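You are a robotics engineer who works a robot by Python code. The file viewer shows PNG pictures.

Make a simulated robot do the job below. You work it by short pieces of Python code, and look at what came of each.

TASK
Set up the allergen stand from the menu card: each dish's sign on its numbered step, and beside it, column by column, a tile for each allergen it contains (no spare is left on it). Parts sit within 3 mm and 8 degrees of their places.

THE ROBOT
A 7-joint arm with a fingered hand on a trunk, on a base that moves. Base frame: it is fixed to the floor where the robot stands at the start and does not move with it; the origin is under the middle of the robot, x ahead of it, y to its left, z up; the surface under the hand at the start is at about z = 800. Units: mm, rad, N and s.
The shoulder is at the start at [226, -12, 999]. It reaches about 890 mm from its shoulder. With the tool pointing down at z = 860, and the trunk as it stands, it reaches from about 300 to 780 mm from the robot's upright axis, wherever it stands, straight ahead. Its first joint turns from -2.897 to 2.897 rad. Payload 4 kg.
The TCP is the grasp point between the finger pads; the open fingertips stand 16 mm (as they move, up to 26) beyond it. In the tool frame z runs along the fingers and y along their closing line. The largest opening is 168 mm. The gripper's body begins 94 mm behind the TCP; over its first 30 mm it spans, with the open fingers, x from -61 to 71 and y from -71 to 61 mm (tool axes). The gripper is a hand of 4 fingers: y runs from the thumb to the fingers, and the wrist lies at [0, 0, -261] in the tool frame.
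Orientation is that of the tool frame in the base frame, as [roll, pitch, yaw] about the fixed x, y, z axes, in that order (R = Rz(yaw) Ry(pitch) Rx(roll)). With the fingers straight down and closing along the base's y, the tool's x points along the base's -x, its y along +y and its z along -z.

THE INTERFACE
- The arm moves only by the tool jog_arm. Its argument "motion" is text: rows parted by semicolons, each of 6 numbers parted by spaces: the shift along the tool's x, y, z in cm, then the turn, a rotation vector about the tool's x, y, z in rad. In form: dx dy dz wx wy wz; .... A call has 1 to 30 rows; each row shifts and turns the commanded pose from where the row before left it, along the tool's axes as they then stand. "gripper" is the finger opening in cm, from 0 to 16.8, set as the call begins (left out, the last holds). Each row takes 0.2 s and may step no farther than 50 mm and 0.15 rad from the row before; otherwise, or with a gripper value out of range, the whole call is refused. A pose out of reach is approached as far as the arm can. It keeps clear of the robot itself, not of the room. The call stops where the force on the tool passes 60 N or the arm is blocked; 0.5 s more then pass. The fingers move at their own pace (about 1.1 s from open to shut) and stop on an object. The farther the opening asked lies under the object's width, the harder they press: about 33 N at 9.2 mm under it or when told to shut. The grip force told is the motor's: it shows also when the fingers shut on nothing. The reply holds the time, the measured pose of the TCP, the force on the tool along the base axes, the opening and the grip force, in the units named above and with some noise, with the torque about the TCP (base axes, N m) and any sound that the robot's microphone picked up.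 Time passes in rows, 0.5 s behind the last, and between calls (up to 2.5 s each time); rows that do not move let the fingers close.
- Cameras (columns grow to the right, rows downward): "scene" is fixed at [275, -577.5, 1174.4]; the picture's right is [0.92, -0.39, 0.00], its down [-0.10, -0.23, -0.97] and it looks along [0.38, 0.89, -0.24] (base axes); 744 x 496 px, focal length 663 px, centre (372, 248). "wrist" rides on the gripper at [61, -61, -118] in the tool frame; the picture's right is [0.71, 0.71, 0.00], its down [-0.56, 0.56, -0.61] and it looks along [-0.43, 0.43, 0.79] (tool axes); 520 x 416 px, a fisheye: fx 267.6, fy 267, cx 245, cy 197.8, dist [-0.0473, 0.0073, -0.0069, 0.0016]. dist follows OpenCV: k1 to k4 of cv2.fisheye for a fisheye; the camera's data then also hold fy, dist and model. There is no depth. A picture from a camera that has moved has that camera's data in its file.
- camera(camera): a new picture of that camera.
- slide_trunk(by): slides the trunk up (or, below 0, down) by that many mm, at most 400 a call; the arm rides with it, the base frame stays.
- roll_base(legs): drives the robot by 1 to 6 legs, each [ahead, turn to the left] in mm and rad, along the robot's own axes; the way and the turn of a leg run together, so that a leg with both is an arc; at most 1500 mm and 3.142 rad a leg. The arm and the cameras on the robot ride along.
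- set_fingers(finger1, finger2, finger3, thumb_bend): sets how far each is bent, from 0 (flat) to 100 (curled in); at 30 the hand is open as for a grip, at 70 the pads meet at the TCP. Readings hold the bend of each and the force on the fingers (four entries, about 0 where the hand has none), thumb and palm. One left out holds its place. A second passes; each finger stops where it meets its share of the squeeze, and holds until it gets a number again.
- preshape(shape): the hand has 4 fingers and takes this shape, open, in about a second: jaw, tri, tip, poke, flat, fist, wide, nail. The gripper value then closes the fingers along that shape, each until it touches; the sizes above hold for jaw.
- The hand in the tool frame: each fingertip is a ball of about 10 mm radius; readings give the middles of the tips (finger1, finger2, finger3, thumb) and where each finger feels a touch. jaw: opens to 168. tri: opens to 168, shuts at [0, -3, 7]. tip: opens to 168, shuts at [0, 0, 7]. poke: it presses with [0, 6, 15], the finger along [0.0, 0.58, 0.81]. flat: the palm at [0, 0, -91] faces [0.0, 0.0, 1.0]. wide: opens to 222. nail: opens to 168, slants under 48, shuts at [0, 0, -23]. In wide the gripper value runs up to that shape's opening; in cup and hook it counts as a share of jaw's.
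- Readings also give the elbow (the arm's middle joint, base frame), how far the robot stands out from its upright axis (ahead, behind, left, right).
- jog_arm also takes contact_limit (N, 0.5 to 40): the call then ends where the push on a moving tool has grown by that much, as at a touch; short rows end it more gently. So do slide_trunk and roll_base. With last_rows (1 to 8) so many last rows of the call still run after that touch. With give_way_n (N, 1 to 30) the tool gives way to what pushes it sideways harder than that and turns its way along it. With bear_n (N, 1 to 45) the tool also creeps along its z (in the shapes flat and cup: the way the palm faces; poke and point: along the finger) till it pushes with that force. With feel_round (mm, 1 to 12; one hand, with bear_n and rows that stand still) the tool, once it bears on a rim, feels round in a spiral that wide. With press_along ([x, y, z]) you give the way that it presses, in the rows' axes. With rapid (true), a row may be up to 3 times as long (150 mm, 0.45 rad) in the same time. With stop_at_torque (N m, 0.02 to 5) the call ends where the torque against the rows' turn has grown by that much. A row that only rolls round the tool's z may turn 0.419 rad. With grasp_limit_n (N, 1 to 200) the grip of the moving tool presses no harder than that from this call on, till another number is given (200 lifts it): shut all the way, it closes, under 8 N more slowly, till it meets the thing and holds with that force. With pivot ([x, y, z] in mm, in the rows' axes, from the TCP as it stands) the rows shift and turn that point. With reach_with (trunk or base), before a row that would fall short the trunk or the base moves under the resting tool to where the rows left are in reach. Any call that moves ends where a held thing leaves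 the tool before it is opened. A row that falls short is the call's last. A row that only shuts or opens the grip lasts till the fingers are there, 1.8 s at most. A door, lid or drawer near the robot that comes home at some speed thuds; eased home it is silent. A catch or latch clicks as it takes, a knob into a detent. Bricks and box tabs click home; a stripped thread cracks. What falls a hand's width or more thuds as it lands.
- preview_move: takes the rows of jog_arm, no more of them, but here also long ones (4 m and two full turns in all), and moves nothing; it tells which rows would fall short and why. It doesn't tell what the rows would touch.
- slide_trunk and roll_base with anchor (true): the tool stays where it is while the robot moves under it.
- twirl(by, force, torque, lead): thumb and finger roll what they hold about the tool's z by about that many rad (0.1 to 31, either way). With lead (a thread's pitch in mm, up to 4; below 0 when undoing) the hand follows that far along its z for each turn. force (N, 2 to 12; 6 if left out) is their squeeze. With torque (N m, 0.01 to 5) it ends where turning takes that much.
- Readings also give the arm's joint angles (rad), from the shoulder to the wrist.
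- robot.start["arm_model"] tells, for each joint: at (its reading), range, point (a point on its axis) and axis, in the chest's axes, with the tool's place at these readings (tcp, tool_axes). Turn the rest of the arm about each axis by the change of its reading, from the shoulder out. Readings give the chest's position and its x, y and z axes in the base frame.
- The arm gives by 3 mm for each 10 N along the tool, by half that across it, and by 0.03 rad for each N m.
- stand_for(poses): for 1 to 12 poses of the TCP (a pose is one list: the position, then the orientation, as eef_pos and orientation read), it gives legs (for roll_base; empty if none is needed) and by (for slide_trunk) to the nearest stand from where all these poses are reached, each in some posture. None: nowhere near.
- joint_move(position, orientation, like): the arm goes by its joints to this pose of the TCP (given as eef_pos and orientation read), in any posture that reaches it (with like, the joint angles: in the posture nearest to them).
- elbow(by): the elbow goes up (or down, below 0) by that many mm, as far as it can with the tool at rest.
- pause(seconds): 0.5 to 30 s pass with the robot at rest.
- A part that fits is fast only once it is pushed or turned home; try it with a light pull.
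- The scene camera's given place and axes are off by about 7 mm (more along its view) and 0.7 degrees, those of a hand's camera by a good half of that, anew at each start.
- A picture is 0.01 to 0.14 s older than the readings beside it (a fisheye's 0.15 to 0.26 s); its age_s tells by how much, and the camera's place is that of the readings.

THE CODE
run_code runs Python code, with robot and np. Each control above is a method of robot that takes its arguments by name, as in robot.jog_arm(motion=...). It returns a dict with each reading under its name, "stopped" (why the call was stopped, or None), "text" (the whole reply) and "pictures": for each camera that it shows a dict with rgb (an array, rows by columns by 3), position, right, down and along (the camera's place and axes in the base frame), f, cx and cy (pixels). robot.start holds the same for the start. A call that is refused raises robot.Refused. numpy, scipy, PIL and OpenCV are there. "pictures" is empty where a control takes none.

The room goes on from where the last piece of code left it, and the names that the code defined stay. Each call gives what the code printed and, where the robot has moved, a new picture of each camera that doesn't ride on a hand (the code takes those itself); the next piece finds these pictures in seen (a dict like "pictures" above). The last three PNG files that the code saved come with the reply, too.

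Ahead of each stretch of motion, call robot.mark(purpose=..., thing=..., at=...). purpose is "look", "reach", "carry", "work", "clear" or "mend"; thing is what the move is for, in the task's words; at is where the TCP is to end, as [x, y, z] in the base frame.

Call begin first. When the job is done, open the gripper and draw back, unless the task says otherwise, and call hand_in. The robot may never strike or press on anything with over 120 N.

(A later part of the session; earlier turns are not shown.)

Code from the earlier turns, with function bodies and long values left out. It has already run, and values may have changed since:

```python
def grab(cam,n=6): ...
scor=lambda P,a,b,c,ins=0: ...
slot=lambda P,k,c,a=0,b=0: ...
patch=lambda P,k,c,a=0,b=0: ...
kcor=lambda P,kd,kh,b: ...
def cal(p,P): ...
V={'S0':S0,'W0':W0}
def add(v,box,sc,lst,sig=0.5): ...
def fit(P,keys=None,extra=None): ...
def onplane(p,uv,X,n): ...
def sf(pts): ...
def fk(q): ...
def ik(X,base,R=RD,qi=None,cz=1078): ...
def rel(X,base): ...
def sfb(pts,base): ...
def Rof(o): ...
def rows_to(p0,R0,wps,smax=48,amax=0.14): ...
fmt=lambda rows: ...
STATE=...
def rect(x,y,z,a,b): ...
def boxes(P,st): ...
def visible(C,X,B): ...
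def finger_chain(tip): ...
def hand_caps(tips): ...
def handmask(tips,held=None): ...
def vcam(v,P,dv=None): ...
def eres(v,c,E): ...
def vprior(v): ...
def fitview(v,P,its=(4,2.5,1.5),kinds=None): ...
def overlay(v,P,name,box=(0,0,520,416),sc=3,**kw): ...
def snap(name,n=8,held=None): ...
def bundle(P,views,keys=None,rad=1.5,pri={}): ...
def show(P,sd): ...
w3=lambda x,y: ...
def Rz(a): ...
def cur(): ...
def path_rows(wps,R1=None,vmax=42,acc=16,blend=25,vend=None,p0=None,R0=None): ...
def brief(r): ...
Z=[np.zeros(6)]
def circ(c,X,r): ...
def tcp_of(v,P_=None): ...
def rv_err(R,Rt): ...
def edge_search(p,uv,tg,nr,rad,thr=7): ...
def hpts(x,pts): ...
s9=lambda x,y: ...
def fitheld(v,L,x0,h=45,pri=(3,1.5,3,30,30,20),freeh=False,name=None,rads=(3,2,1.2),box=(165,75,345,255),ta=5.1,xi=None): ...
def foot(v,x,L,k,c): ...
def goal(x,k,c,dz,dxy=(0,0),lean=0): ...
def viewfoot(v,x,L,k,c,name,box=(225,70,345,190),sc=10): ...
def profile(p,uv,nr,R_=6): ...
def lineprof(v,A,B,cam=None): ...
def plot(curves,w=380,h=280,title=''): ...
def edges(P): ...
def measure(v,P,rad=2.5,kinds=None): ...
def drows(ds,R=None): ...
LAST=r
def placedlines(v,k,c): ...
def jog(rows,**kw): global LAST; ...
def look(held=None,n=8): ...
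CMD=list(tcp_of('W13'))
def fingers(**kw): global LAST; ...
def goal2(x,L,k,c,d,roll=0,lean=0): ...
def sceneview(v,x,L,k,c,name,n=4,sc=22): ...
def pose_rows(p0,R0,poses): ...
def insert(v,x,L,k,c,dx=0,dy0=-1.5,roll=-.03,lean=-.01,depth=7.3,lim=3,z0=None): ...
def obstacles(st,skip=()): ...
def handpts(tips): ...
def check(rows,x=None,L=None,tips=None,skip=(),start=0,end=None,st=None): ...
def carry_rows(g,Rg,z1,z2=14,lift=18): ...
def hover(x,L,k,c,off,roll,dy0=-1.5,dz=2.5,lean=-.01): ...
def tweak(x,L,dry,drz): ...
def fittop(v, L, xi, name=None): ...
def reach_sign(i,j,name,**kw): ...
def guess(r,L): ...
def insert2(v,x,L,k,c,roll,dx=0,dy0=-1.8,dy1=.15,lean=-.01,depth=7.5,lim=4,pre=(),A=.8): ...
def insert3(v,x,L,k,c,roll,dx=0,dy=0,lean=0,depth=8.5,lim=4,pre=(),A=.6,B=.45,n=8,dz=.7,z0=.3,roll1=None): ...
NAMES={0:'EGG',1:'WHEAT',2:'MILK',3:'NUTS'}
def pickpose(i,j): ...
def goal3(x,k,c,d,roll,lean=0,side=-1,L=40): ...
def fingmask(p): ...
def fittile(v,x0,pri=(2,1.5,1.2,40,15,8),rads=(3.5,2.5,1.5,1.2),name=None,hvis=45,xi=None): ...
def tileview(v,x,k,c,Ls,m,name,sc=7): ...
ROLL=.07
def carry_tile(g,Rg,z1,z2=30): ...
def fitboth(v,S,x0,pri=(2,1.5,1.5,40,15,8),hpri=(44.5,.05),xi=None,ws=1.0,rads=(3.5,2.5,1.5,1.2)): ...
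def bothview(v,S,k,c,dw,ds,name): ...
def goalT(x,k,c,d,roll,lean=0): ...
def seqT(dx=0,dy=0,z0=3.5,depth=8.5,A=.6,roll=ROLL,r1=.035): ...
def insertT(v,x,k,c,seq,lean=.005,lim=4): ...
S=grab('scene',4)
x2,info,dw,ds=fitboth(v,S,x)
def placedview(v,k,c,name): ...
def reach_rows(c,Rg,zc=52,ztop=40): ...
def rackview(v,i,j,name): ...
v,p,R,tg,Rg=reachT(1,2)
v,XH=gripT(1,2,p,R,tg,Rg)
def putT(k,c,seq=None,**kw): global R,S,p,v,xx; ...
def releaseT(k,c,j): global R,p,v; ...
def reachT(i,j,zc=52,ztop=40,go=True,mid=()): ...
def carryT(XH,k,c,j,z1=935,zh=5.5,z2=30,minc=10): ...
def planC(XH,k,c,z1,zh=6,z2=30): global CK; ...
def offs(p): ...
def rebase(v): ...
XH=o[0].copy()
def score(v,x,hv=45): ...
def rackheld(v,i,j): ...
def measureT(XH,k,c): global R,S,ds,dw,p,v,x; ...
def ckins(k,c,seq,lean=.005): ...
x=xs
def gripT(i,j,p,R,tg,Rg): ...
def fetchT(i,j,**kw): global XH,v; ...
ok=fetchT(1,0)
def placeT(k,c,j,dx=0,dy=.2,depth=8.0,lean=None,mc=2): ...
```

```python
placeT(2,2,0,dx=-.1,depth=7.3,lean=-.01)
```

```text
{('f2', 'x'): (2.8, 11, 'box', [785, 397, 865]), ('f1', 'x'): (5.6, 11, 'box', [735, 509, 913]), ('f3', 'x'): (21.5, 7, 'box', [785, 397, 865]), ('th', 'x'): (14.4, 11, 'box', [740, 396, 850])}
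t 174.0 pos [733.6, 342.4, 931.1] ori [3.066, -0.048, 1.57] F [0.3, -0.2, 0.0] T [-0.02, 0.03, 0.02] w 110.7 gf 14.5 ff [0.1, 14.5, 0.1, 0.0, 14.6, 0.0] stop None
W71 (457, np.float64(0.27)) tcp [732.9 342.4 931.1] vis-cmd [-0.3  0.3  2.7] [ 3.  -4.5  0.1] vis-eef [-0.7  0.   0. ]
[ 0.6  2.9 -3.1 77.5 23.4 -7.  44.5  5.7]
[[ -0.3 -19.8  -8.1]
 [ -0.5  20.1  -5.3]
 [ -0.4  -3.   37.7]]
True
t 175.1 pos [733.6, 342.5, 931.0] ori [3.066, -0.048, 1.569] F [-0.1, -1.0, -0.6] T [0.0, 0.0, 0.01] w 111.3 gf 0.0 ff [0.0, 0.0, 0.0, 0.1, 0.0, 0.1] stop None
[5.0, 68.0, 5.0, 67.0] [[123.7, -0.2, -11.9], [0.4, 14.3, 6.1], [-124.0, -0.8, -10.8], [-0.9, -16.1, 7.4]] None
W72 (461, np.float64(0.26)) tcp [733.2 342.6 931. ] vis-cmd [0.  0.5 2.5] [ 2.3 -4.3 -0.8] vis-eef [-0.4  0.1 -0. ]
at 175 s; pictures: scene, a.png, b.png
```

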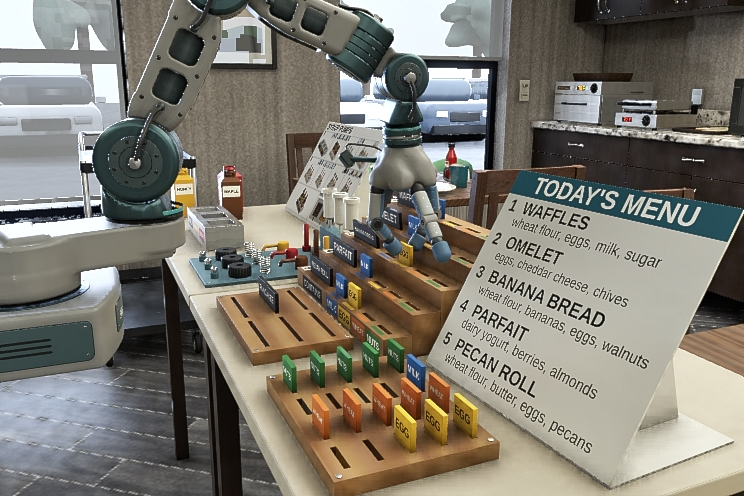

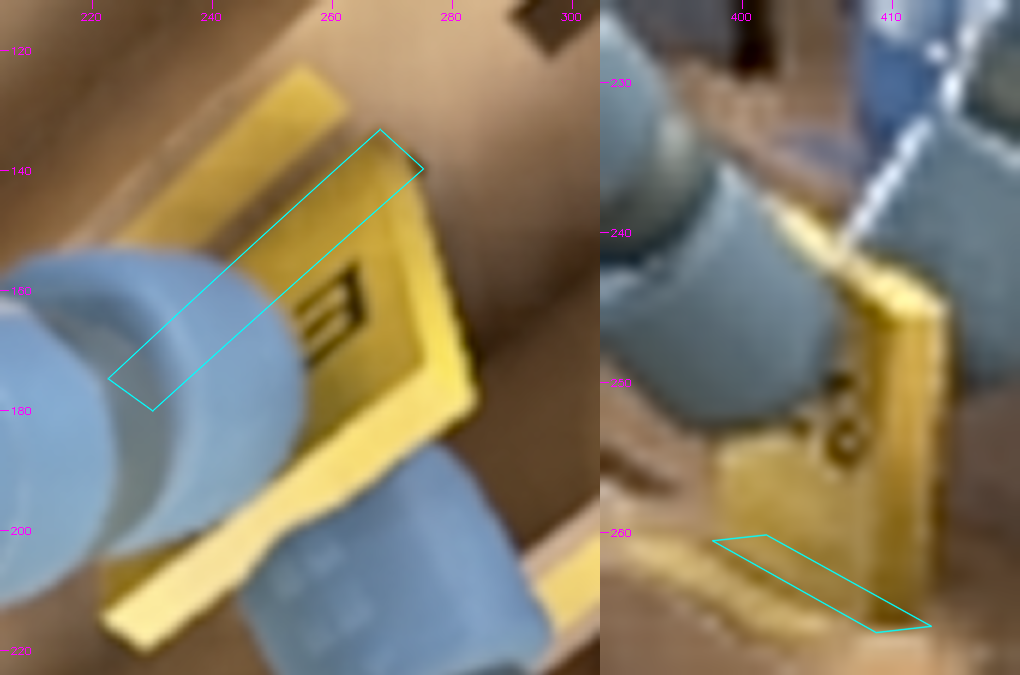

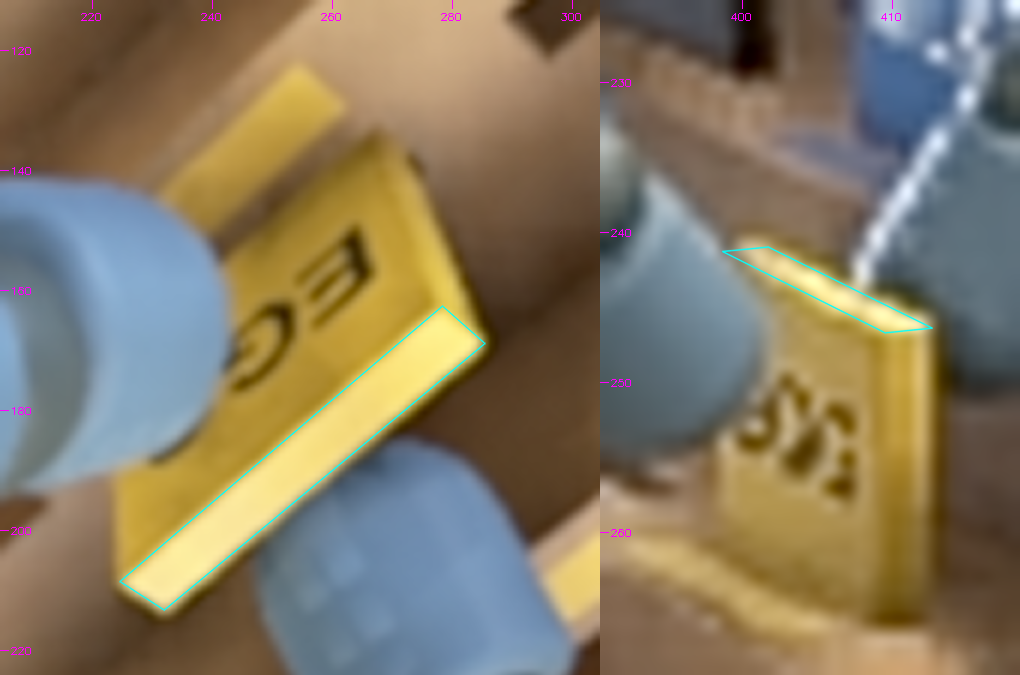

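```python
ok=fetchT(2,0); print(ok)
if ok: carryT(XH,3,2,0,945)
```

```text
3 13 1 {('f2', 'x'): (11.7, 4, 'box', [736, 346, 913]), ('th', 'x'): (13.1, 14, 'box', [549, -39, 838])}
t 178.8 pos [547.6, -40.3, 865.7] ori [3.069, 0.001, 1.58] F [0.1, -0.1, -0.3] T [-0.02, -0.03, -0.02] w 111.5 gf 0.1 ff [0.1, 0.0, 0.0, 0.0, 0.0, 0.1] stop None
W73 (149, np.float64(0.2)) tcp [547.3 -38.7 869. ] vis-cmd [0.3 0.2 4.7] [ 3.9 -3.6  2.6] vis-eef [-0.3  1.6  3.3]
err [ 0.7  0.2 14.8] [ 3.9 -3.6  2.6]
t 179.9 pos [545.4, -40.7, 852.4] ori [3.072, 0.006, 1.572] F [-0.6, 0.6, -0.5] T [0.04, 0.0, 0.02] w 111.5 gf 0.0 ff [0.0, 0.1, 0.0, 0.0, 0.0, 0.0] stop None
t 181.2 pos [546.8, -39.6, 853.1] ori [3.072, 0.006, 1.572] F [-0.2, 0.1, -1.2] T [0.01, 0.05, 0.02] w 110.4 gf 13.3 ff [0.0, 13.3, 0.0, 0.0, 13.6, 0.0] stop None
[5.0, 70.0, 5.0, 71.0] [[123.7, -0.2, -11.9], [0.1, 10.8, 5.2], [-124.0, -0.8, -10.8], [0.1, -8.8, 6.0]] [None, [-0.4, 4.3, 5.6], None, [0.5, -2.3, 6.7]]
W74 (117, np.float64(0.19)) tcp [547.6 -39.2 851.9] vis-cmd [1.5 0.  1.8] [-0.   0.7  0.4] vis-eef [ 0.8  0.4 -1.2]
[29, 81, 82, 82, 82]
x0 [ 0.3  2.  -3.3 70.7  4.  -2.1] XH [ 0.6  2.4 -2.7 87.7  2.5 -5.1 44.5  5.7]
True
3 15 2 {('held', 'x'): (17.5, 16, 'box', [781, 404, 943]), ('f2', 'x'): (24.6, 4, 'box', [585, -39, 838]), ('f3', 'card'): (22.9, 15, 'card', [771, 8, 935])}
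t 185.7 pos [778.9, 341.9, 976.6] ori [3.065, -0.068, 1.567] F [-0.1, -0.3, -1.2] T [0.01, 0.03, -0.02] w 110.3 gf 13.3 ff [0.0, 13.3, 0.1, 0.1, 13.3, 0.0] stop None
W75 (501, np.float64(0.22)) tcp [778.5 343.1 974.8] vis-cmd [ 0.3 -0.7  1.1] [ 0.2  4.2 -3.3] vis-eef [-0.4  1.2 -1.8]
[128, 128, 134, 134, 128, 128, 133]
[  1.7   0.8  -6.1 142.5  34.3 -31.1  44.5   5.7] [(0, 20, 0.22), (1, 11, -0.38), (2, 5, 0.28), (3, 6, -0.31), (4, 2, -0.65), (5, 18, -0.17), (6, 21, -0.02), (7, 17, 0.1), (8, 5, 0.16), (9, 6, 0.28), (10, 6, -0.05), (11, 3, -0.28), (12, 6, -0.56), (13, 5, 0.43)]
[[ -4.6 -17.1   7.9]
 [ -5.5  22.7  12. ]
 [ -2.2  -1.6  54.2]]
tips [0.0, 10.8, 6.3] [-0.8, -8.1, 6.2] [None, [0.4, 3.9, 5.3], None, [0.0, -2.2, 6.5]]
at 186 s; pictures: scene, c.png, a.png
```

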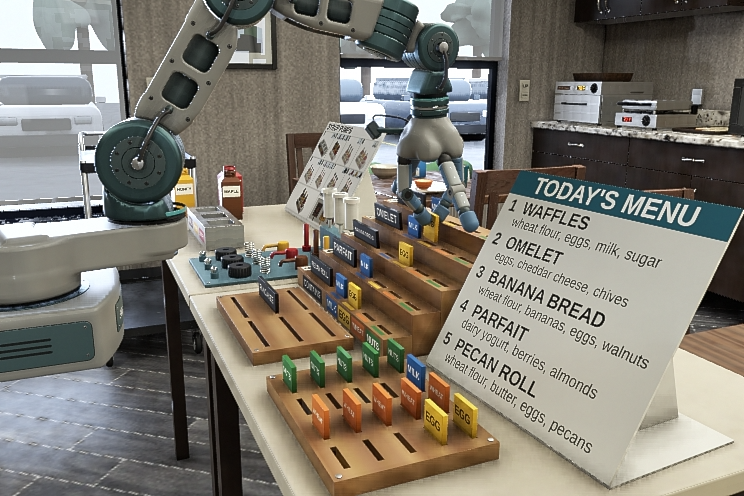

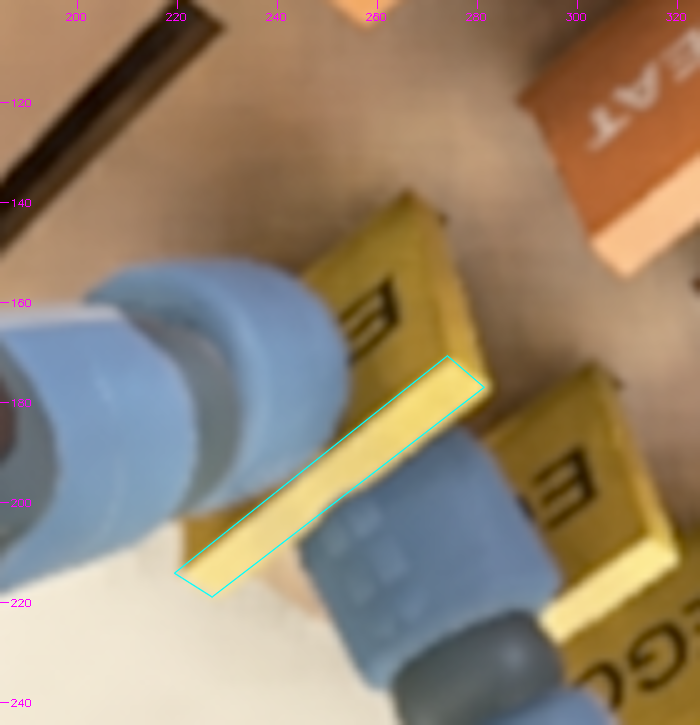

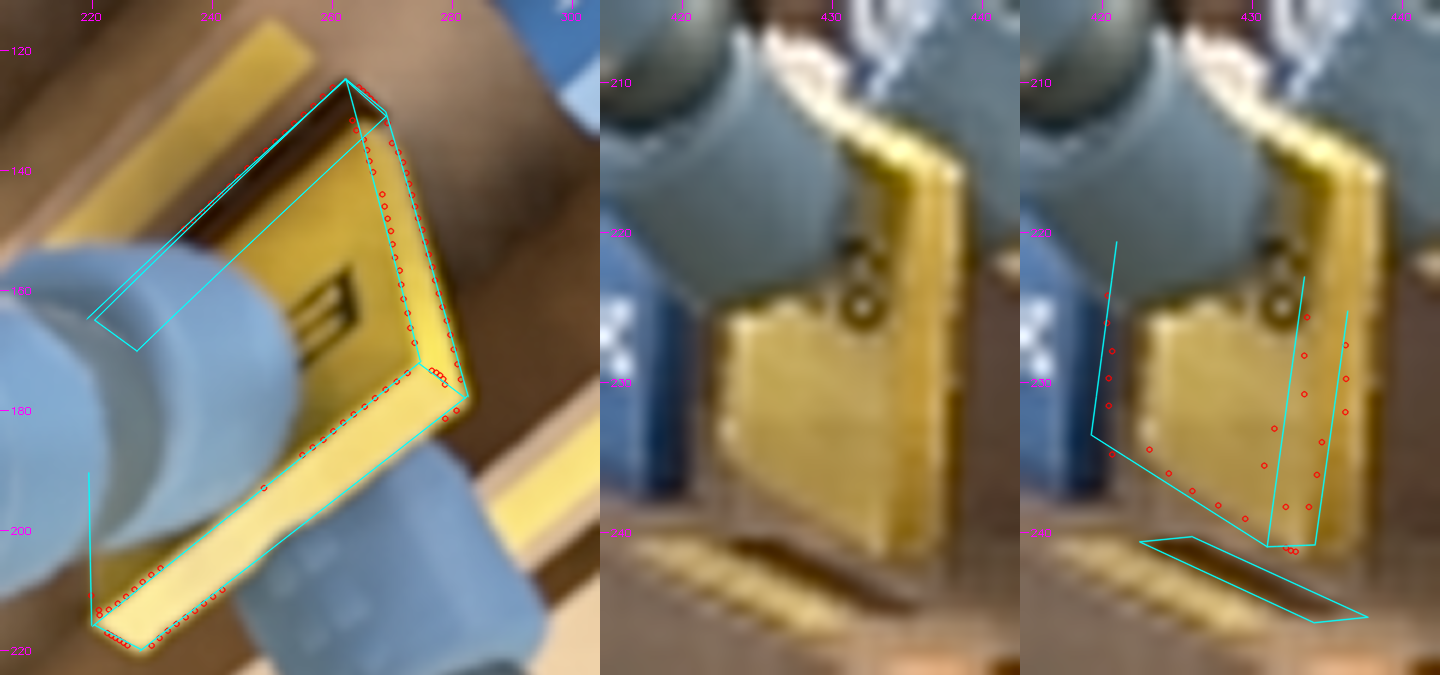

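```python
def refit(XH,k,c):
    global x,dw,ds
    C=[]
    for dy,dt in [(.7,0),(0,0),(1.5,0),(-1.5,0),(0,35),(0,-35),(1.5,50),(-1.5,-50)]:
        xi=XH.copy(); xi[1]+=dy; xi[3]+=dt; q=fitboth(v,S,xi); d=(q[0][:6]-XH[:6]-[0,.6,-1,0,-8,3])/[1,1.2,1.2,25,15,10]; C.append((score(v,q[0])-1.5*(d@d),q))
    print([round(c_[0]) for c_ in C]); x,info,dw,ds=max(C,key=lambda c_:c_[0])[1]
    print(x.round(1),info); print(foot(v,x,40,k,c).round(1)); bothview(v,S,k,c,dw,ds,'a.png')
def measureT(XH,k,c):
    global v,p,R,S
    v,p,R=look(40); S=grab('scene',4); refit(XH,k,c)
refit(XH,3,2)
```

```text
[121, 121, 121, 91, 90, 121, 121, 126]
[ 0.8  1.6 -4.6 46.5 -4.8  0.6 44.5  5.7] [(0, 18, 0.03), (1, 11, -0.17), (2, 6, -0.09), (3, 6, 0.42), (5, 18, 0.31), (6, 19, 0.14), (7, 16, -0.12), (8, 5, -0.06), (9, 6, -0.47), (10, 6, -0.16), (11, 3, 0.15), (12, 6, 0.24), (13, 6, -0.09)]
[[ -0.  -19.6   7.1]
 [  0.4  20.3   9.6]
 [ -1.3  -2.5  52.8]]
at 186 s; pictures: a.png
```

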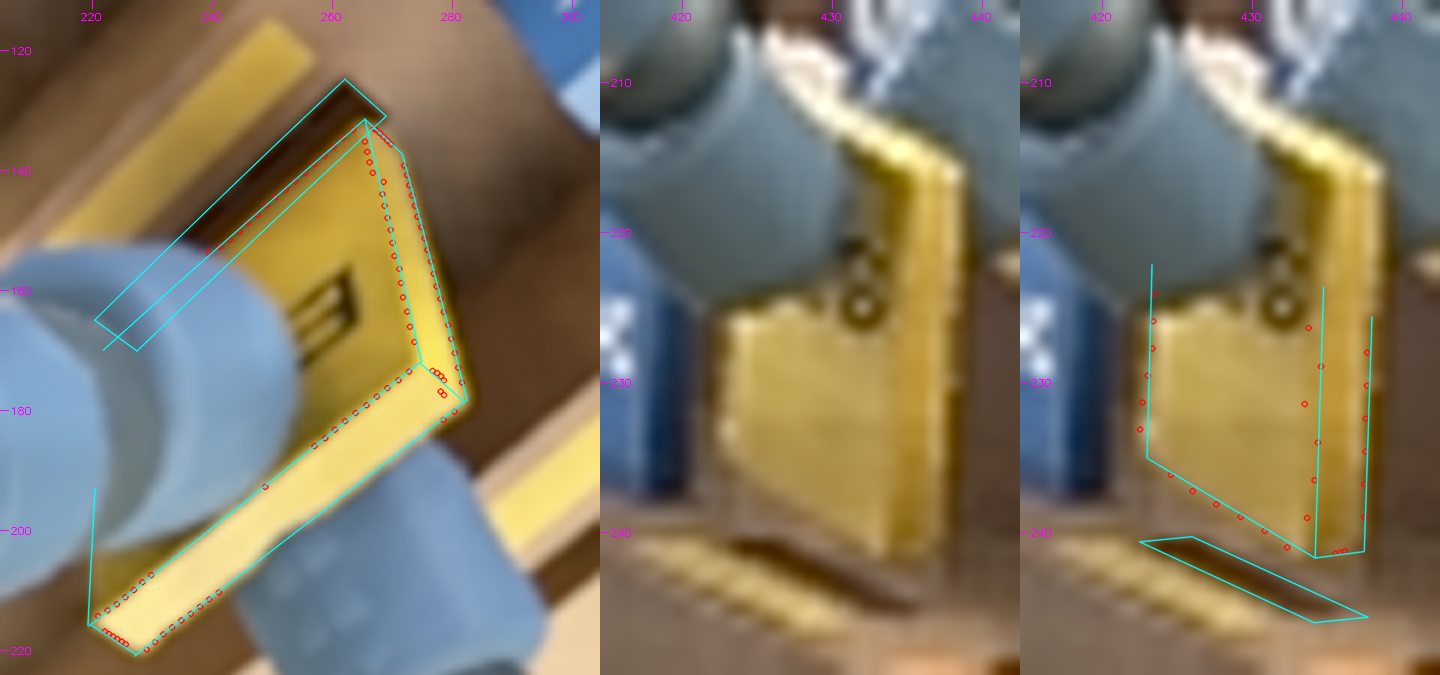

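```python
placeT(3,2,0,dx=0,dy=.3,depth=6.8,lean=-.025,mc=1.8)
```

```text
{('f2', 'x'): (2.9, 11, 'box', [830, 397, 880]), ('f1', 'x'): (5.7, 11, 'box', [780, 509, 943]), ('f3', 'x'): (20.6, 8, 'box', [830, 397, 880]), ('th', 'x'): (15.7, 11, 'box', [785, 397, 865])}
t 188.5 pos [778.3, 342.5, 961.5] ori [3.069, -0.039, 1.575] F [0.5, 0.8, -0.4] T [0.02, -0.03, 0.03] w 110.3 gf 12.7 ff [0.1, 13.3, 0.1, 0.0, 13.4, 0.0] stop None
W76 (467, np.float64(0.21)) tcp [778.2 343.9 960.6] vis-cmd [-0.1 -1.   1.4] [ 9.6  2.6 -2.8] vis-eef [-0.1  1.4 -0.9]
[ 0.6  2.  -4.1 67.1 10.4 -8.1 44.5  5.7]
[[ -0.6 -19.1  -7.5]
 [ -1.1  20.8  -5.1]
 [ -1.1  -1.8  38.1]]
True
t 189.6 pos [778.2, 342.8, 961.6] ori [3.068, -0.039, 1.577] F [0.0, 0.2, 0.2] T [0.0, 0.01, 0.0] w 111.1 gf 0.1 ff [0.0, 0.1, 0.0, 0.1, 0.1, 0.1] stop None
[5.0, 68.0, 5.0, 67.0] [[123.7, -0.2, -11.9], [0.0, 14.5, 6.0], [-124.0, -0.8, -10.8], [0.0, -16.5, 7.0]] None
W77 (471, np.float64(0.23)) tcp [778.3 344.1 960.6] vis-cmd [-0.1 -0.7  1.4] [-2.4  0.8 -2.3] vis-eef [ 0.1  1.3 -1. ]
at 190 s; pictures: scene, a.png, b.png
```

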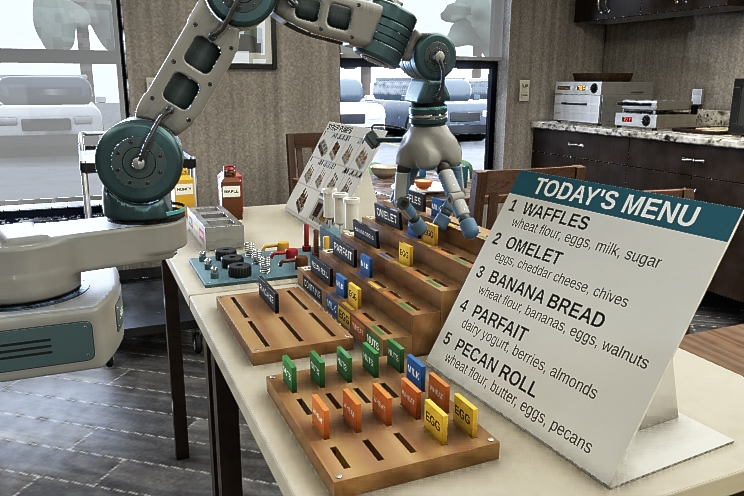

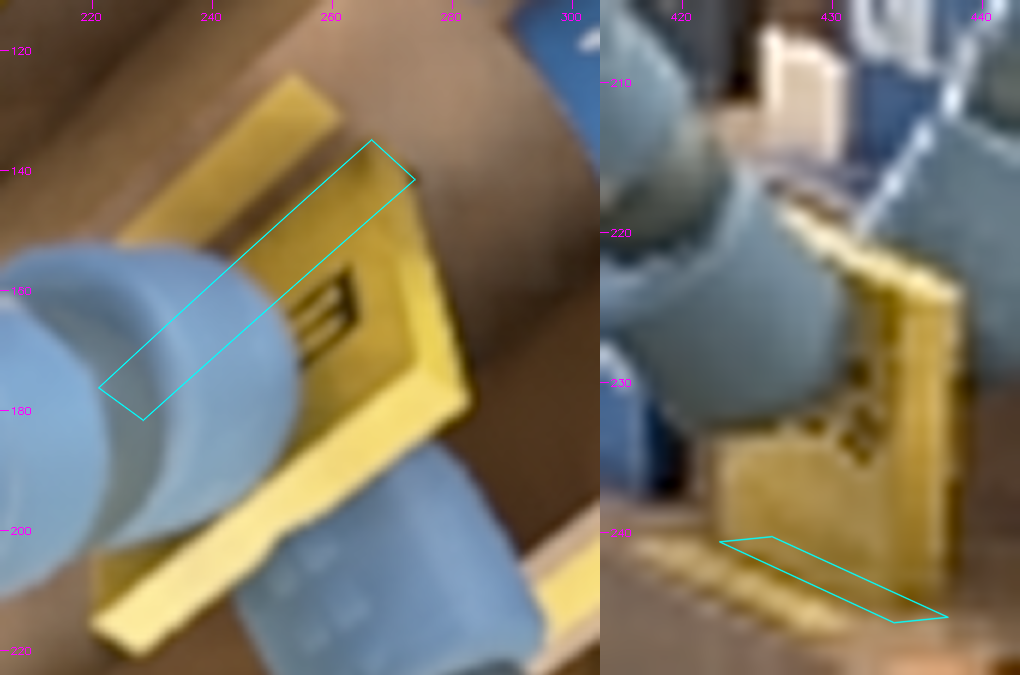

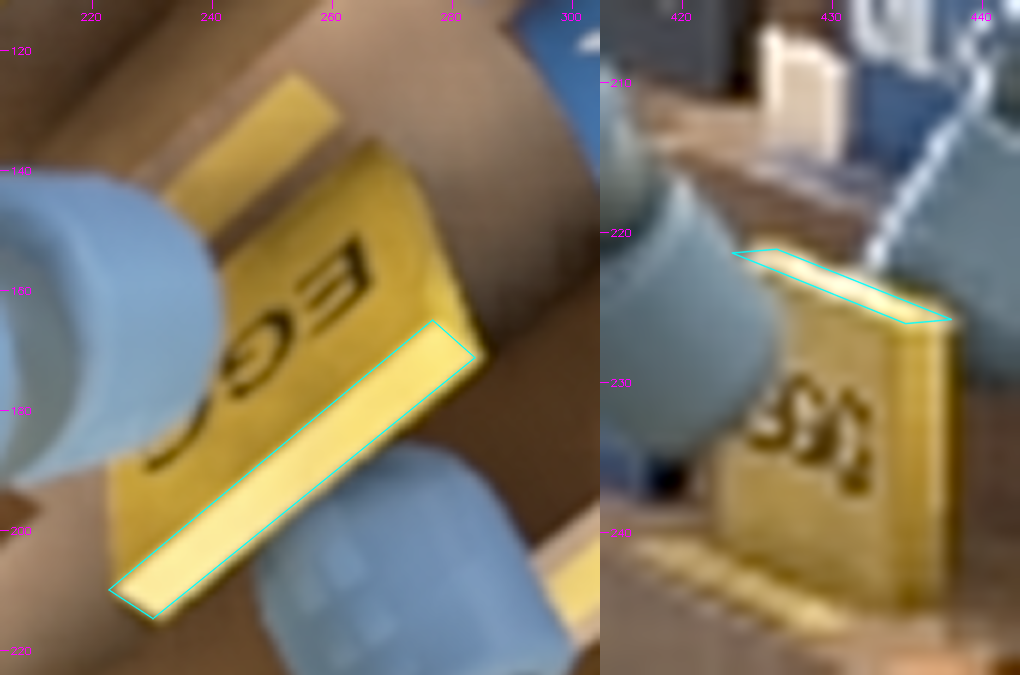

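```python
def gripT(i,j,p,R,tg,Rg):
    p=p.copy(); p[2]=.3*p[2]+.7*(V[v]['eef'][2]-.7)
    jog(path_rows([tg+[-.1,0,.3]],Rg,p0=p,R0=R,vmax=6,acc=6),contact_limit=2.5)
    if LAST['stopped']: return None
    fingers(finger2=74,thumb_bend=71.5); STATE['tiles'].discard((i,j))
    v_,p,R=look(40); x0,XH=rackheld(v_,i,j); XH[6]=44.5; print('x0',x0.round(1),'XH',XH.round(1))
    return v_,XH
def carry_tile(g,Rg,z1,z2=30,mid=()):
    p,R=CMD; a=path_rows([p+[0,0,18]],R,p0=p,R0=R,vmax=10,acc=7)
    b=path_rows([[p[0],p[1],z1],*[g+m for m in mid],g+[0,0,z2],g+[0,0,7]],Rg,p0=p+[0,0,18],R0=R,blend=[30]+[80]*len(mid)+[20],vmax=46)
    return a,b,path_rows([g],Rg,p0=g+[0,0,7],R0=Rg,vmax=4,acc=6)
def planC(XH,k,c,z1,zh=6,z2=30,mid=(),roll=ROLL,tips=None):
    global CK
    g,Rg=goalT(XH,k,c,(0,1.0,zh),roll,.005); a,b,d=carry_tile(g-offs(g)-[0,0,.8],Rg,z1=z1,z2=z2,mid=mid)
    CK=check(a+b,XH,40,start=len(a)+1,end=len(a)+len(b)-1,tips=tips); print(len(a),len(b),len(d),CK); return a+b+d,g
def carryT(XH,k,c,j,z1=935,zh=5.5,z2=30,minc=10,mid=(),roll=ROLL):
    rows,g=planC(XH,k,c,z1,zh,z2,mid,roll)
    if min([q[0] for q in CK.values()]+[99])<minc: print('NOT MOVED'); return False
    robot.mark(purpose='carry',thing=NAMES[j]+' tile',at=goalT(XH,k,c,(0,0,-8.5),.035)[0].round(0).tolist())
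    jog(rows+Z+Z)
    measureT(XH,k,c); return True
ok=fetchT(3,0); print(ok)
if ok: carryT(XH,4,2,0,945,mid=[(-85,-50,18)],minc=15)
```

```text
3 14 1 {('f2', 'x'): (10.8, 4, 'box', [781, 346, 943]), ('th', 'x'): (14.1, 15, 'box', [585, -39, 838]), ('f3', 'card'): (22.8, 5, 'card', [771, 8, 935])}
t 193.8 pos [581.0, -38.3, 866.0] ori [3.07, -0.009, 1.573] F [0.9, 0.2, 0.1] T [0.02, 0.01, 0.03] w 111.1 gf 0.2 ff [0.1, 0.0, 0.0, 0.1, 0.0, 0.0] stop None
W78 (122, np.float64(0.15)) tcp [581.5 -38.2 865.1] vis-cmd [-1.1  0.5 -0.2] [ 8.7  1.1 -0.8] vis-eef [ 0.5  0.1 -0.9]
err [-1.1  0.5 11. ] [ 8.7  1.1 -0.8]
t 194.9 pos [582.4, -39.3, 855.7] ori [3.065, 0.004, 1.575] F [-0.4, 0.0, -1.0] T [-0.04, 0.02, 0.04] w 111.1 gf 0.1 ff [0.0, 0.1, 0.1, 0.0, 0.1, 0.0] stop None
t 196.2 pos [582.5, -39.2, 855.7] ori [3.066, 0.003, 1.574] F [-0.2, 0.8, 0.5] T [0.0, 0.04, -0.01] w 110.3 gf 15.5 ff [0.0, 15.2, 0.0, 0.0, 15.1, 0.0] stop None
[5.0, 69.0, 5.0, 70.0] [[123.7, -0.2, -11.9], [0.0, 11.0, 5.6], [-124.0, -0.8, -10.8], [0.1, -7.5, 6.0]] [None, [-0.5, 4.6, 4.9], None, [-0.1, -0.7, 7.3]]
W79 (107, np.float64(0.2)) tcp [582.2 -39.4 855. ] vis-cmd [-1.5 -0.   0.5] [ 6.7 -0.3 -1.8] vis-eef [-0.3 -0.2 -0.7]
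[77, 78, 78, 77, 36]
x0 [ 0.6  3.2 -0.1 76.3  2.  -0.9] XH [ 0.8  1.6  0.2 55.3  6.2  0.7 44.5  5.7]
True
3 15 2 {('held', 'x'): (17.3, 16, 'box', [826, 404, 973]), ('f3', 'card'): (17.2, 15, 'card', [771, 8, 935])}
t 200.6 pos [826.6, 342.7, 1007.4] ori [3.094, -0.063, 1.569] F [0.0, 0.5, 0.9] T [0.02, -0.02, -0.01] w 110.2 gf 14.4 ff [0.0, 14.8, 0.0, 0.1, 14.7, 0.0] stop None
W80 (419, np.float64(0.21)) tcp [ 826.1  344.3 1004.4] vis-cmd [ 2.2  0.7 -2.3] [-0.5  5.  -6.3] vis-eef [-0.5  1.6 -3. ]
[111, 109, 111, 37, 47, 109, 109, 16]
[ 0.5  3.2 -1.  76.7  7.2  0.9 44.5  5.7] [(0, 11, -0.07), (1, 10, -0.07), (2, 2, 1.1), (3, 5, 0.31), (5, 19, 0.44), (6, 19, 0.5), (7, 16, -0.19), (8, 5, -0.04), (9, 6, -0.42), (10, 6, -0.39), (11, 3, -0.91), (12, 6, 0.25), (13, 6, -0.24)]
[[  1.7 -18.4   2.9]
 [  2.   21.5   5.8]
 [  3.2  -1.6  48.7]]
at 201 s; pictures: scene, c.png, a.png
```

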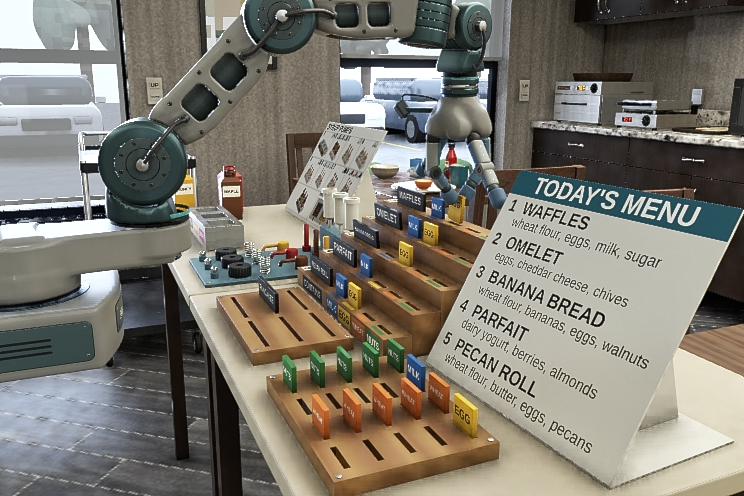

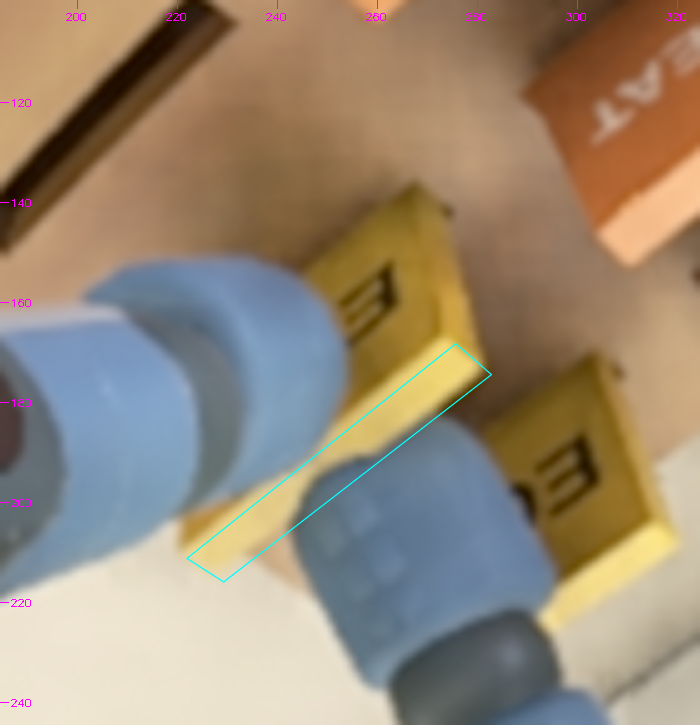

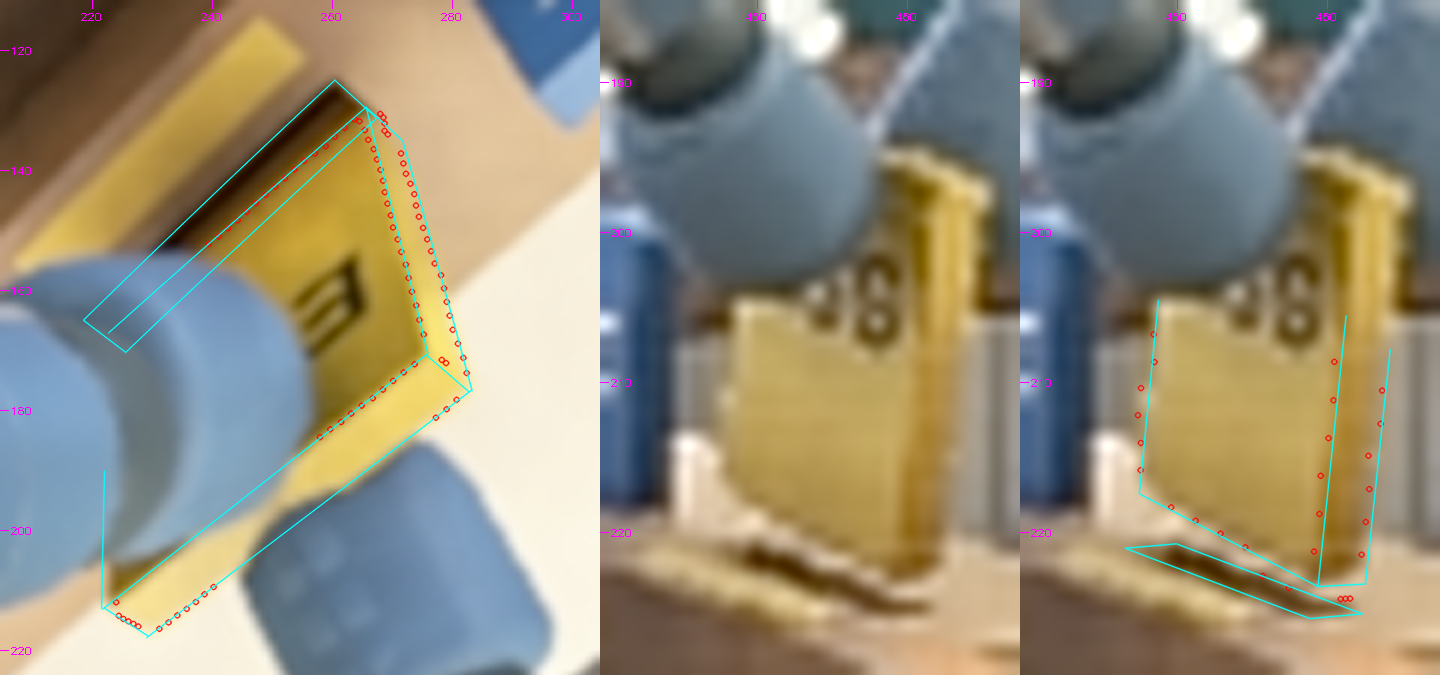

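```python
def placeT(k,c,j,dx=0,dy=.25,depth=7.6,lean=None,mc=2,roll=ROLL,r1=.035):
    f=foot(v,x,40,k,c)
    lean=(0 if x[3]>60 else -.015) if lean is None else lean
    sq=seqT(dx=dx,dy=dy,z0=min(3.3,f[0,2]-.5),depth=depth,roll=roll,r1=r1)
    if ckins(k,c,sq,lean)<mc: print('NOT MOVED'); return False
    ok=putT(k,c,sq,lean=lean); print(ok)
    if ok: releaseT(k,c,j)
    return ok
placeT(4,2,0,depth=8.3)
```

```text
{('f1', 'x'): (10.0, 11, 'box', [825, 509, 973]), ('th', 'x'): (21.6, 11, 'box', [830, 397, 880]), ('f2', 'x'): (22.8, 11, 'box', [830, 397, 880])}
t 203.4 pos [823.3, 342.6, 995.6] ori [3.064, -0.028, 1.577] F [-0.7, -0.4, -0.2] T [0.01, 0.0, 0.01] w 110.2 gf 15.1 ff [0.1, 14.7, 0.0, 0.0, 14.7, 0.0] stop None
W81 (398, np.float64(0.23)) tcp [823.1 343.5 994.6] vis-cmd [ 2.4 -0.2 -0.1] [11.5  4.1 -3.5] vis-eef [-0.2  0.9 -1. ]
[ 9.000e-01  3.400e+00 -1.000e+00  1.301e+02  2.800e+00  1.000e-01
  4.450e+01  5.700e+00]
[[ -1.9 -19.9  -6.2]
 [ -2.   20.   -4.5]
 [  0.4  -1.8  39.1]]
True
t 204.5 pos [823.5, 342.6, 995.7] ori [3.064, -0.028, 1.579] F [0.1, -0.4, -0.8] T [0.0, -0.04, -0.01] w 111.2 gf 0.0 ff [0.1, 0.0, 0.0, 0.0, 0.1, 0.0] stop None
[5.0, 68.0, 5.0, 67.0] [[123.7, -0.2, -11.9], [-0.5, 13.9, 7.2], [-124.0, -0.8, -10.8], [-0.5, -15.7, 6.9]] None
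W82 (395, np.float64(0.22)) tcp [823.5 344.4 993.2] vis-cmd [ 2.8  0.6 -1.5] [-1.5  5.5 -2.3] vis-eef [ 0.   1.8 -2.5]
at 205 s; pictures: scene, a.png, b.png
```

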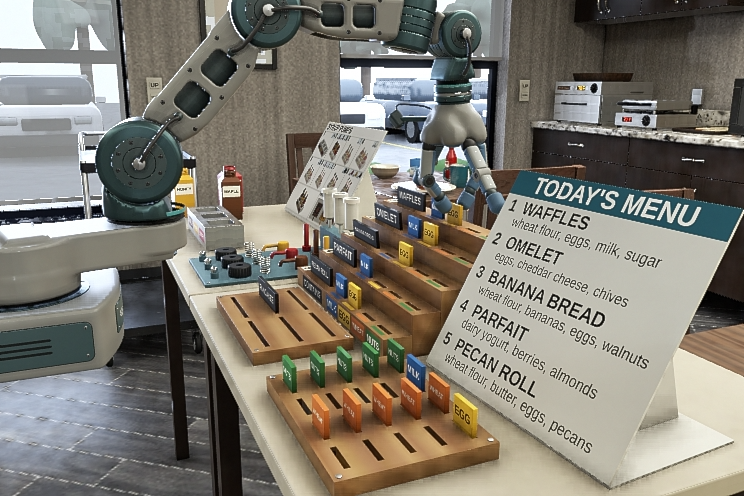

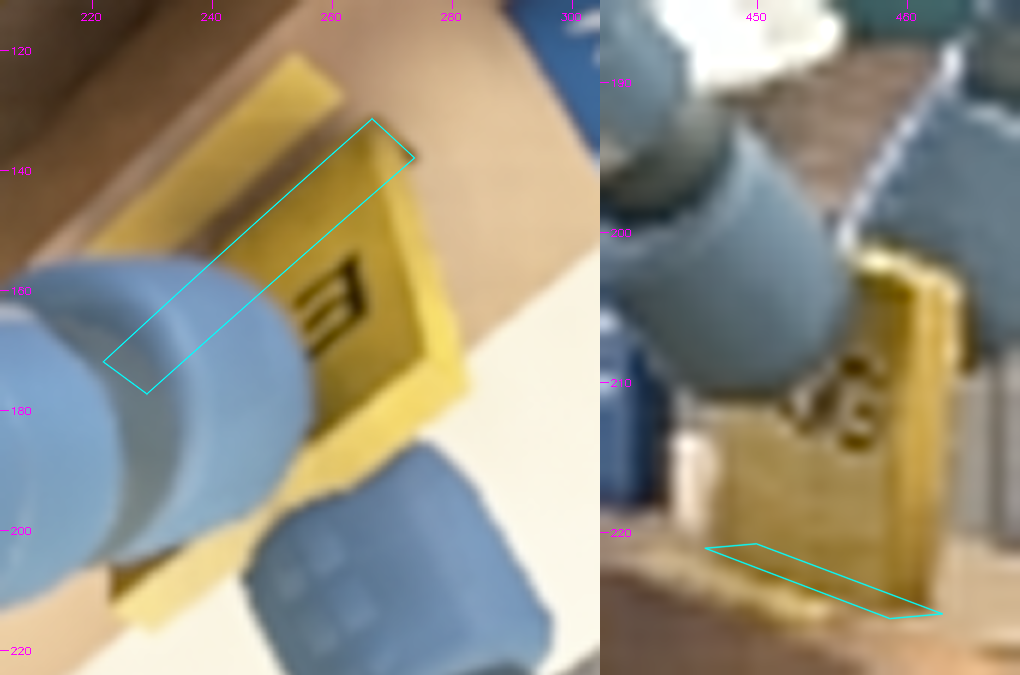

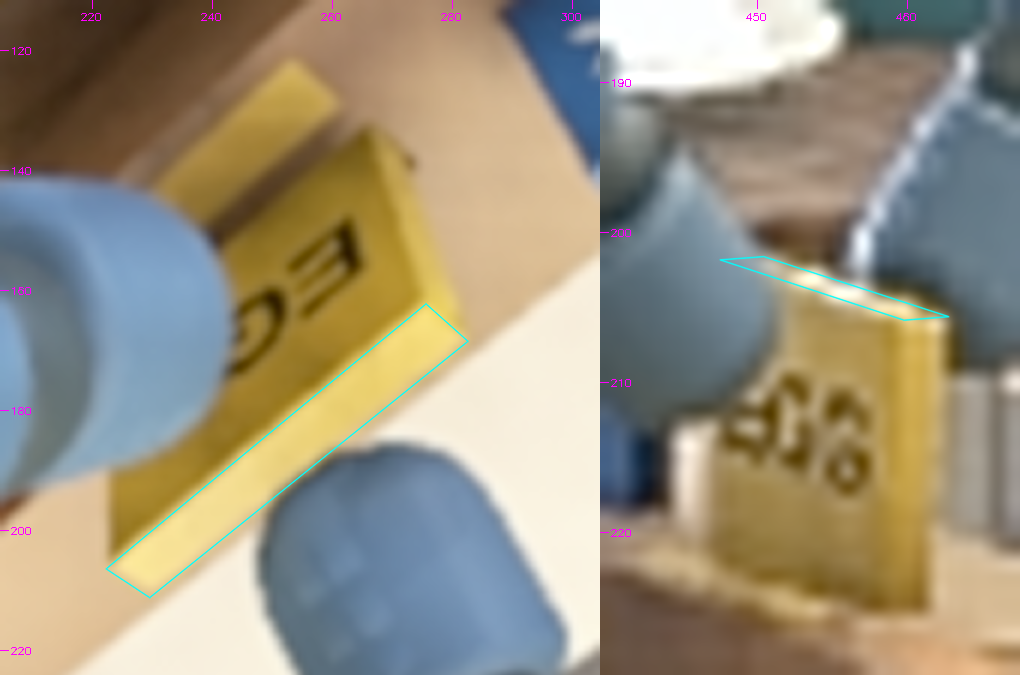

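```python
ok=fetchT(0,1,mid=[CMD[0]+[-95,-55,25]]); print(ok)
if ok: carryT(XH,0,1,1,930)
```

```text
3 15 1 {('f2', 'x'): (10.5, 16, 'box', [477, 19, 838]), ('th', 'x'): (11.6, 16, 'box', [477, 19, 838]), ('f3', 'card'): (21.1, 5, 'card', [771, 8, 935])}
t 208.6 pos [476.4, 18.0, 866.5] ori [3.064, -0.002, 1.572] F [-0.6, 0.1, -0.1] T [0.0, -0.02, -0.01] w 111.2 gf 0.1 ff [0.0, 0.0, 0.0, 0.0, 0.1, 0.0] stop None
W83 (93, np.float64(0.24)) tcp [476.2  18.3 867.8] vis-cmd [ 1.1 -0.4  4.7] [ 2.3 -5.5 -2.1] vis-eef [-0.2  0.3  1.3]
err [ 1.9 -0.4 13.7] [ 2.3 -5.5 -2.1]
t 209.7 pos [473.3, 18.3, 853.6] ori [3.069, 0.009, 1.57] F [0.1, 0.5, 0.0] T [-0.02, -0.04, 0.01] w 111.2 gf 0.1 ff [0.0, 0.0, 0.0, 0.1, 0.0, 0.0] stop None
t 210.9 pos [473.3, 18.1, 853.5] ori [3.069, 0.009, 1.57] F [-0.7, 0.6, -0.8] T [-0.02, 0.02, 0.03] w 110.9 gf 13.5 ff [0.0, 13.2, 0.0, 0.0, 13.9, 0.0] stop None
[5.0, 70.0, 5.0, 70.0] [[123.7, -0.2, -11.9], [0.1, 10.7, 6.6], [-124.0, -0.8, -10.8], [0.1, -8.1, 6.8]] [None, [-0.1, 4.3, 5.9], None, [-0.2, -1.9, 6.5]]
W84 (50, np.float64(0.17)) tcp [473.1  19.  852.1] vis-cmd [0.  0.1 0.9] [-6.4 -5.  -4.3] vis-eef [-0.2  0.9 -1.4]
[71, 71, 27, 38, 32]
x0 [-0.4  4.2 -2.9 74.4  8.8 -1.9] XH [ -0.8   0.5  -2.4 -11.   14.3  -4.8  44.5   5.7]
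True
3 11 2 {('f2', 'x'): (23.4, 12, 'box', [695, 396, 835]), ('held', 'x'): (17.7, 12, 'box', [646, 345, 853])}
t 214.7 pos [645.8, 285.0, 887.0] ori [-3.122, -0.057, 1.563] F [-0.1, -0.1, -0.1] T [0.02, 0.01, -0.01] w 110.8 gf 14.2 ff [0.1, 13.9, 0.0, 0.0, 13.7, 0.1] stop None
W85 (368, np.float64(0.29)) tcp [645.9 285.9 887.2] vis-cmd [ 0.  -0.4  3.1] [ 2.1  2.6 -6.6] vis-eef [0.1 0.9 0.2]
[117, 86, 117, 4, 58, 117, 83, -13]
[ -0.8   1.9  -3.3 -16.7   6.2  -2.1  44.5   5.7] [(0, 15, 0.01), (1, 11, -0.05), (2, 6, -0.54), (3, 6, 0.35), (4, 1, 0.3), (5, 16, 0.45), (6, 17, -0.02), (7, 13, -0.1), (8, 5, -0.26), (9, 6, -0.3), (10, 6, 0.01), (11, 3, 0.01), (12, 6, -0.04), (13, 6, 0.04)]
[[  1.3 -19.6   8. ]
 [  1.7  20.3  10.6]
 [  1.5  -2.5  53.7]]
at 215 s; pictures: scene, c.png, a.png
```

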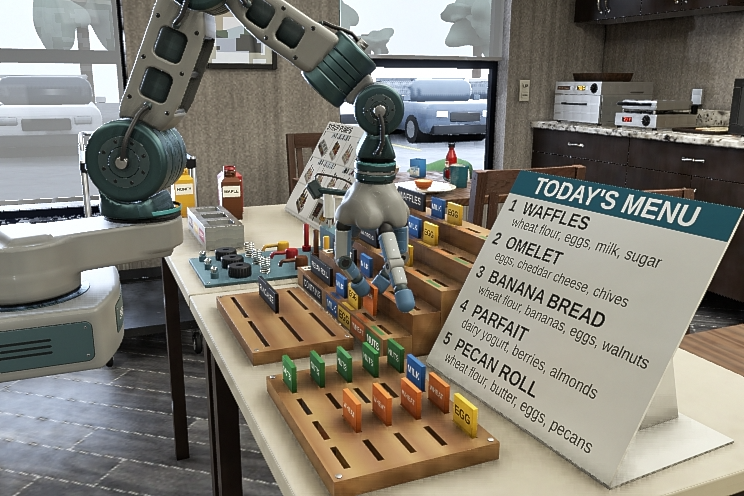

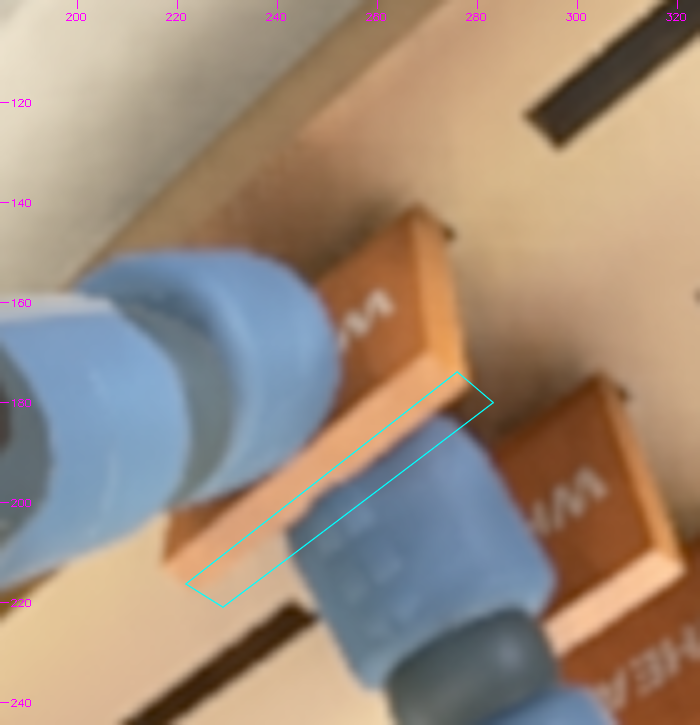

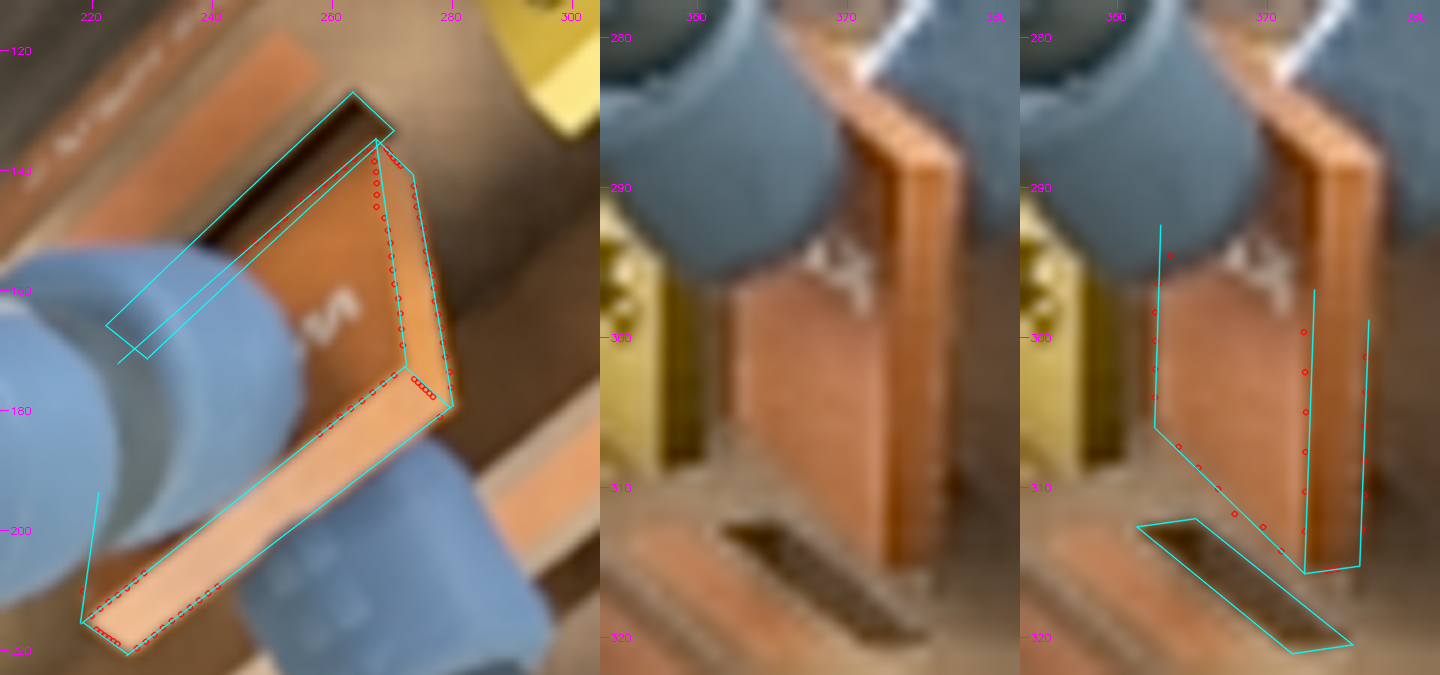

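```python
placeT(0,1,1,depth=6.9,lean=-.035,mc=2.2)
```

```text
{('f2', 'x'): (2.1, 11, 'box', [695, 396, 835]), ('f1', 'x'): (3.6, 11, 'box', [646, 403, 853]), ('th', 'x'): (14.9, 11, 'box', [650, 396, 820]), ('f3', 'x'): (19.5, 9, 'box', [620, 135, 838])}
NOT MOVED
at 215 s; pictures: none, as the robot has not moved
```

```python
placeT(0,1,1,depth=6.9,lean=-.038,mc=2.0,r1=.048)
```

```text
{('f2', 'x'): (2.4, 11, 'box', [695, 396, 835]), ('f1', 'x'): (5.4, 11, 'box', [646, 403, 853]), ('th', 'x'): (15.1, 11, 'box', [650, 396, 820]), ('f3', 'x'): (19.4, 10, 'box', [620, 135, 838])}
t 217.7 pos [642.6, 287.2, 874.2] ori [3.121, -0.041, 1.578] F [0.5, 0.0, 0.1] T [-0.01, -0.03, 0.02] w 110.8 gf 13.3 ff [0.2, 14.0, 0.0, 0.0, 13.5, 0.0] stop None
W86 (317, np.float64(0.3)) tcp [642.3 287.3 871.6] vis-cmd [-0.4  0.6  2.7] [ 6.5  0.4 -2.1] vis-eef [-0.3  0.1 -2.6]
[-0.6  2.  -3.1  0.8 -0.1 -7.4 44.5  5.7]
[[ -0.9 -18.8  -7.4]
 [ -1.3  21.2  -5.6]
 [ -2.1  -0.8  38. ]]
True
t 218.7 pos [642.4, 286.8, 874.2] ori [3.122, -0.043, 1.578] F [-0.6, 1.0, -0.7] T [-0.03, -0.01, -0.03] w 111.1 gf 0.0 ff [0.0, 0.0, 0.0, 0.0, 0.1, 0.0] stop None
[5.0, 68.0, 5.0, 67.0] [[123.7, -0.2, -11.9], [-0.3, 14.2, 5.6], [-124.0, -0.8, -10.8], [0.3, -16.1, 5.9]] None
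W87 (331, np.float64(0.3)) tcp [642.2 287.5 871.5] vis-cmd [-0.6  0.7  2.7] [ 3.3  3.8 -2.1] vis-eef [-0.2  0.7 -2.7]
at 219 s; pictures: scene, a.png, b.png
```

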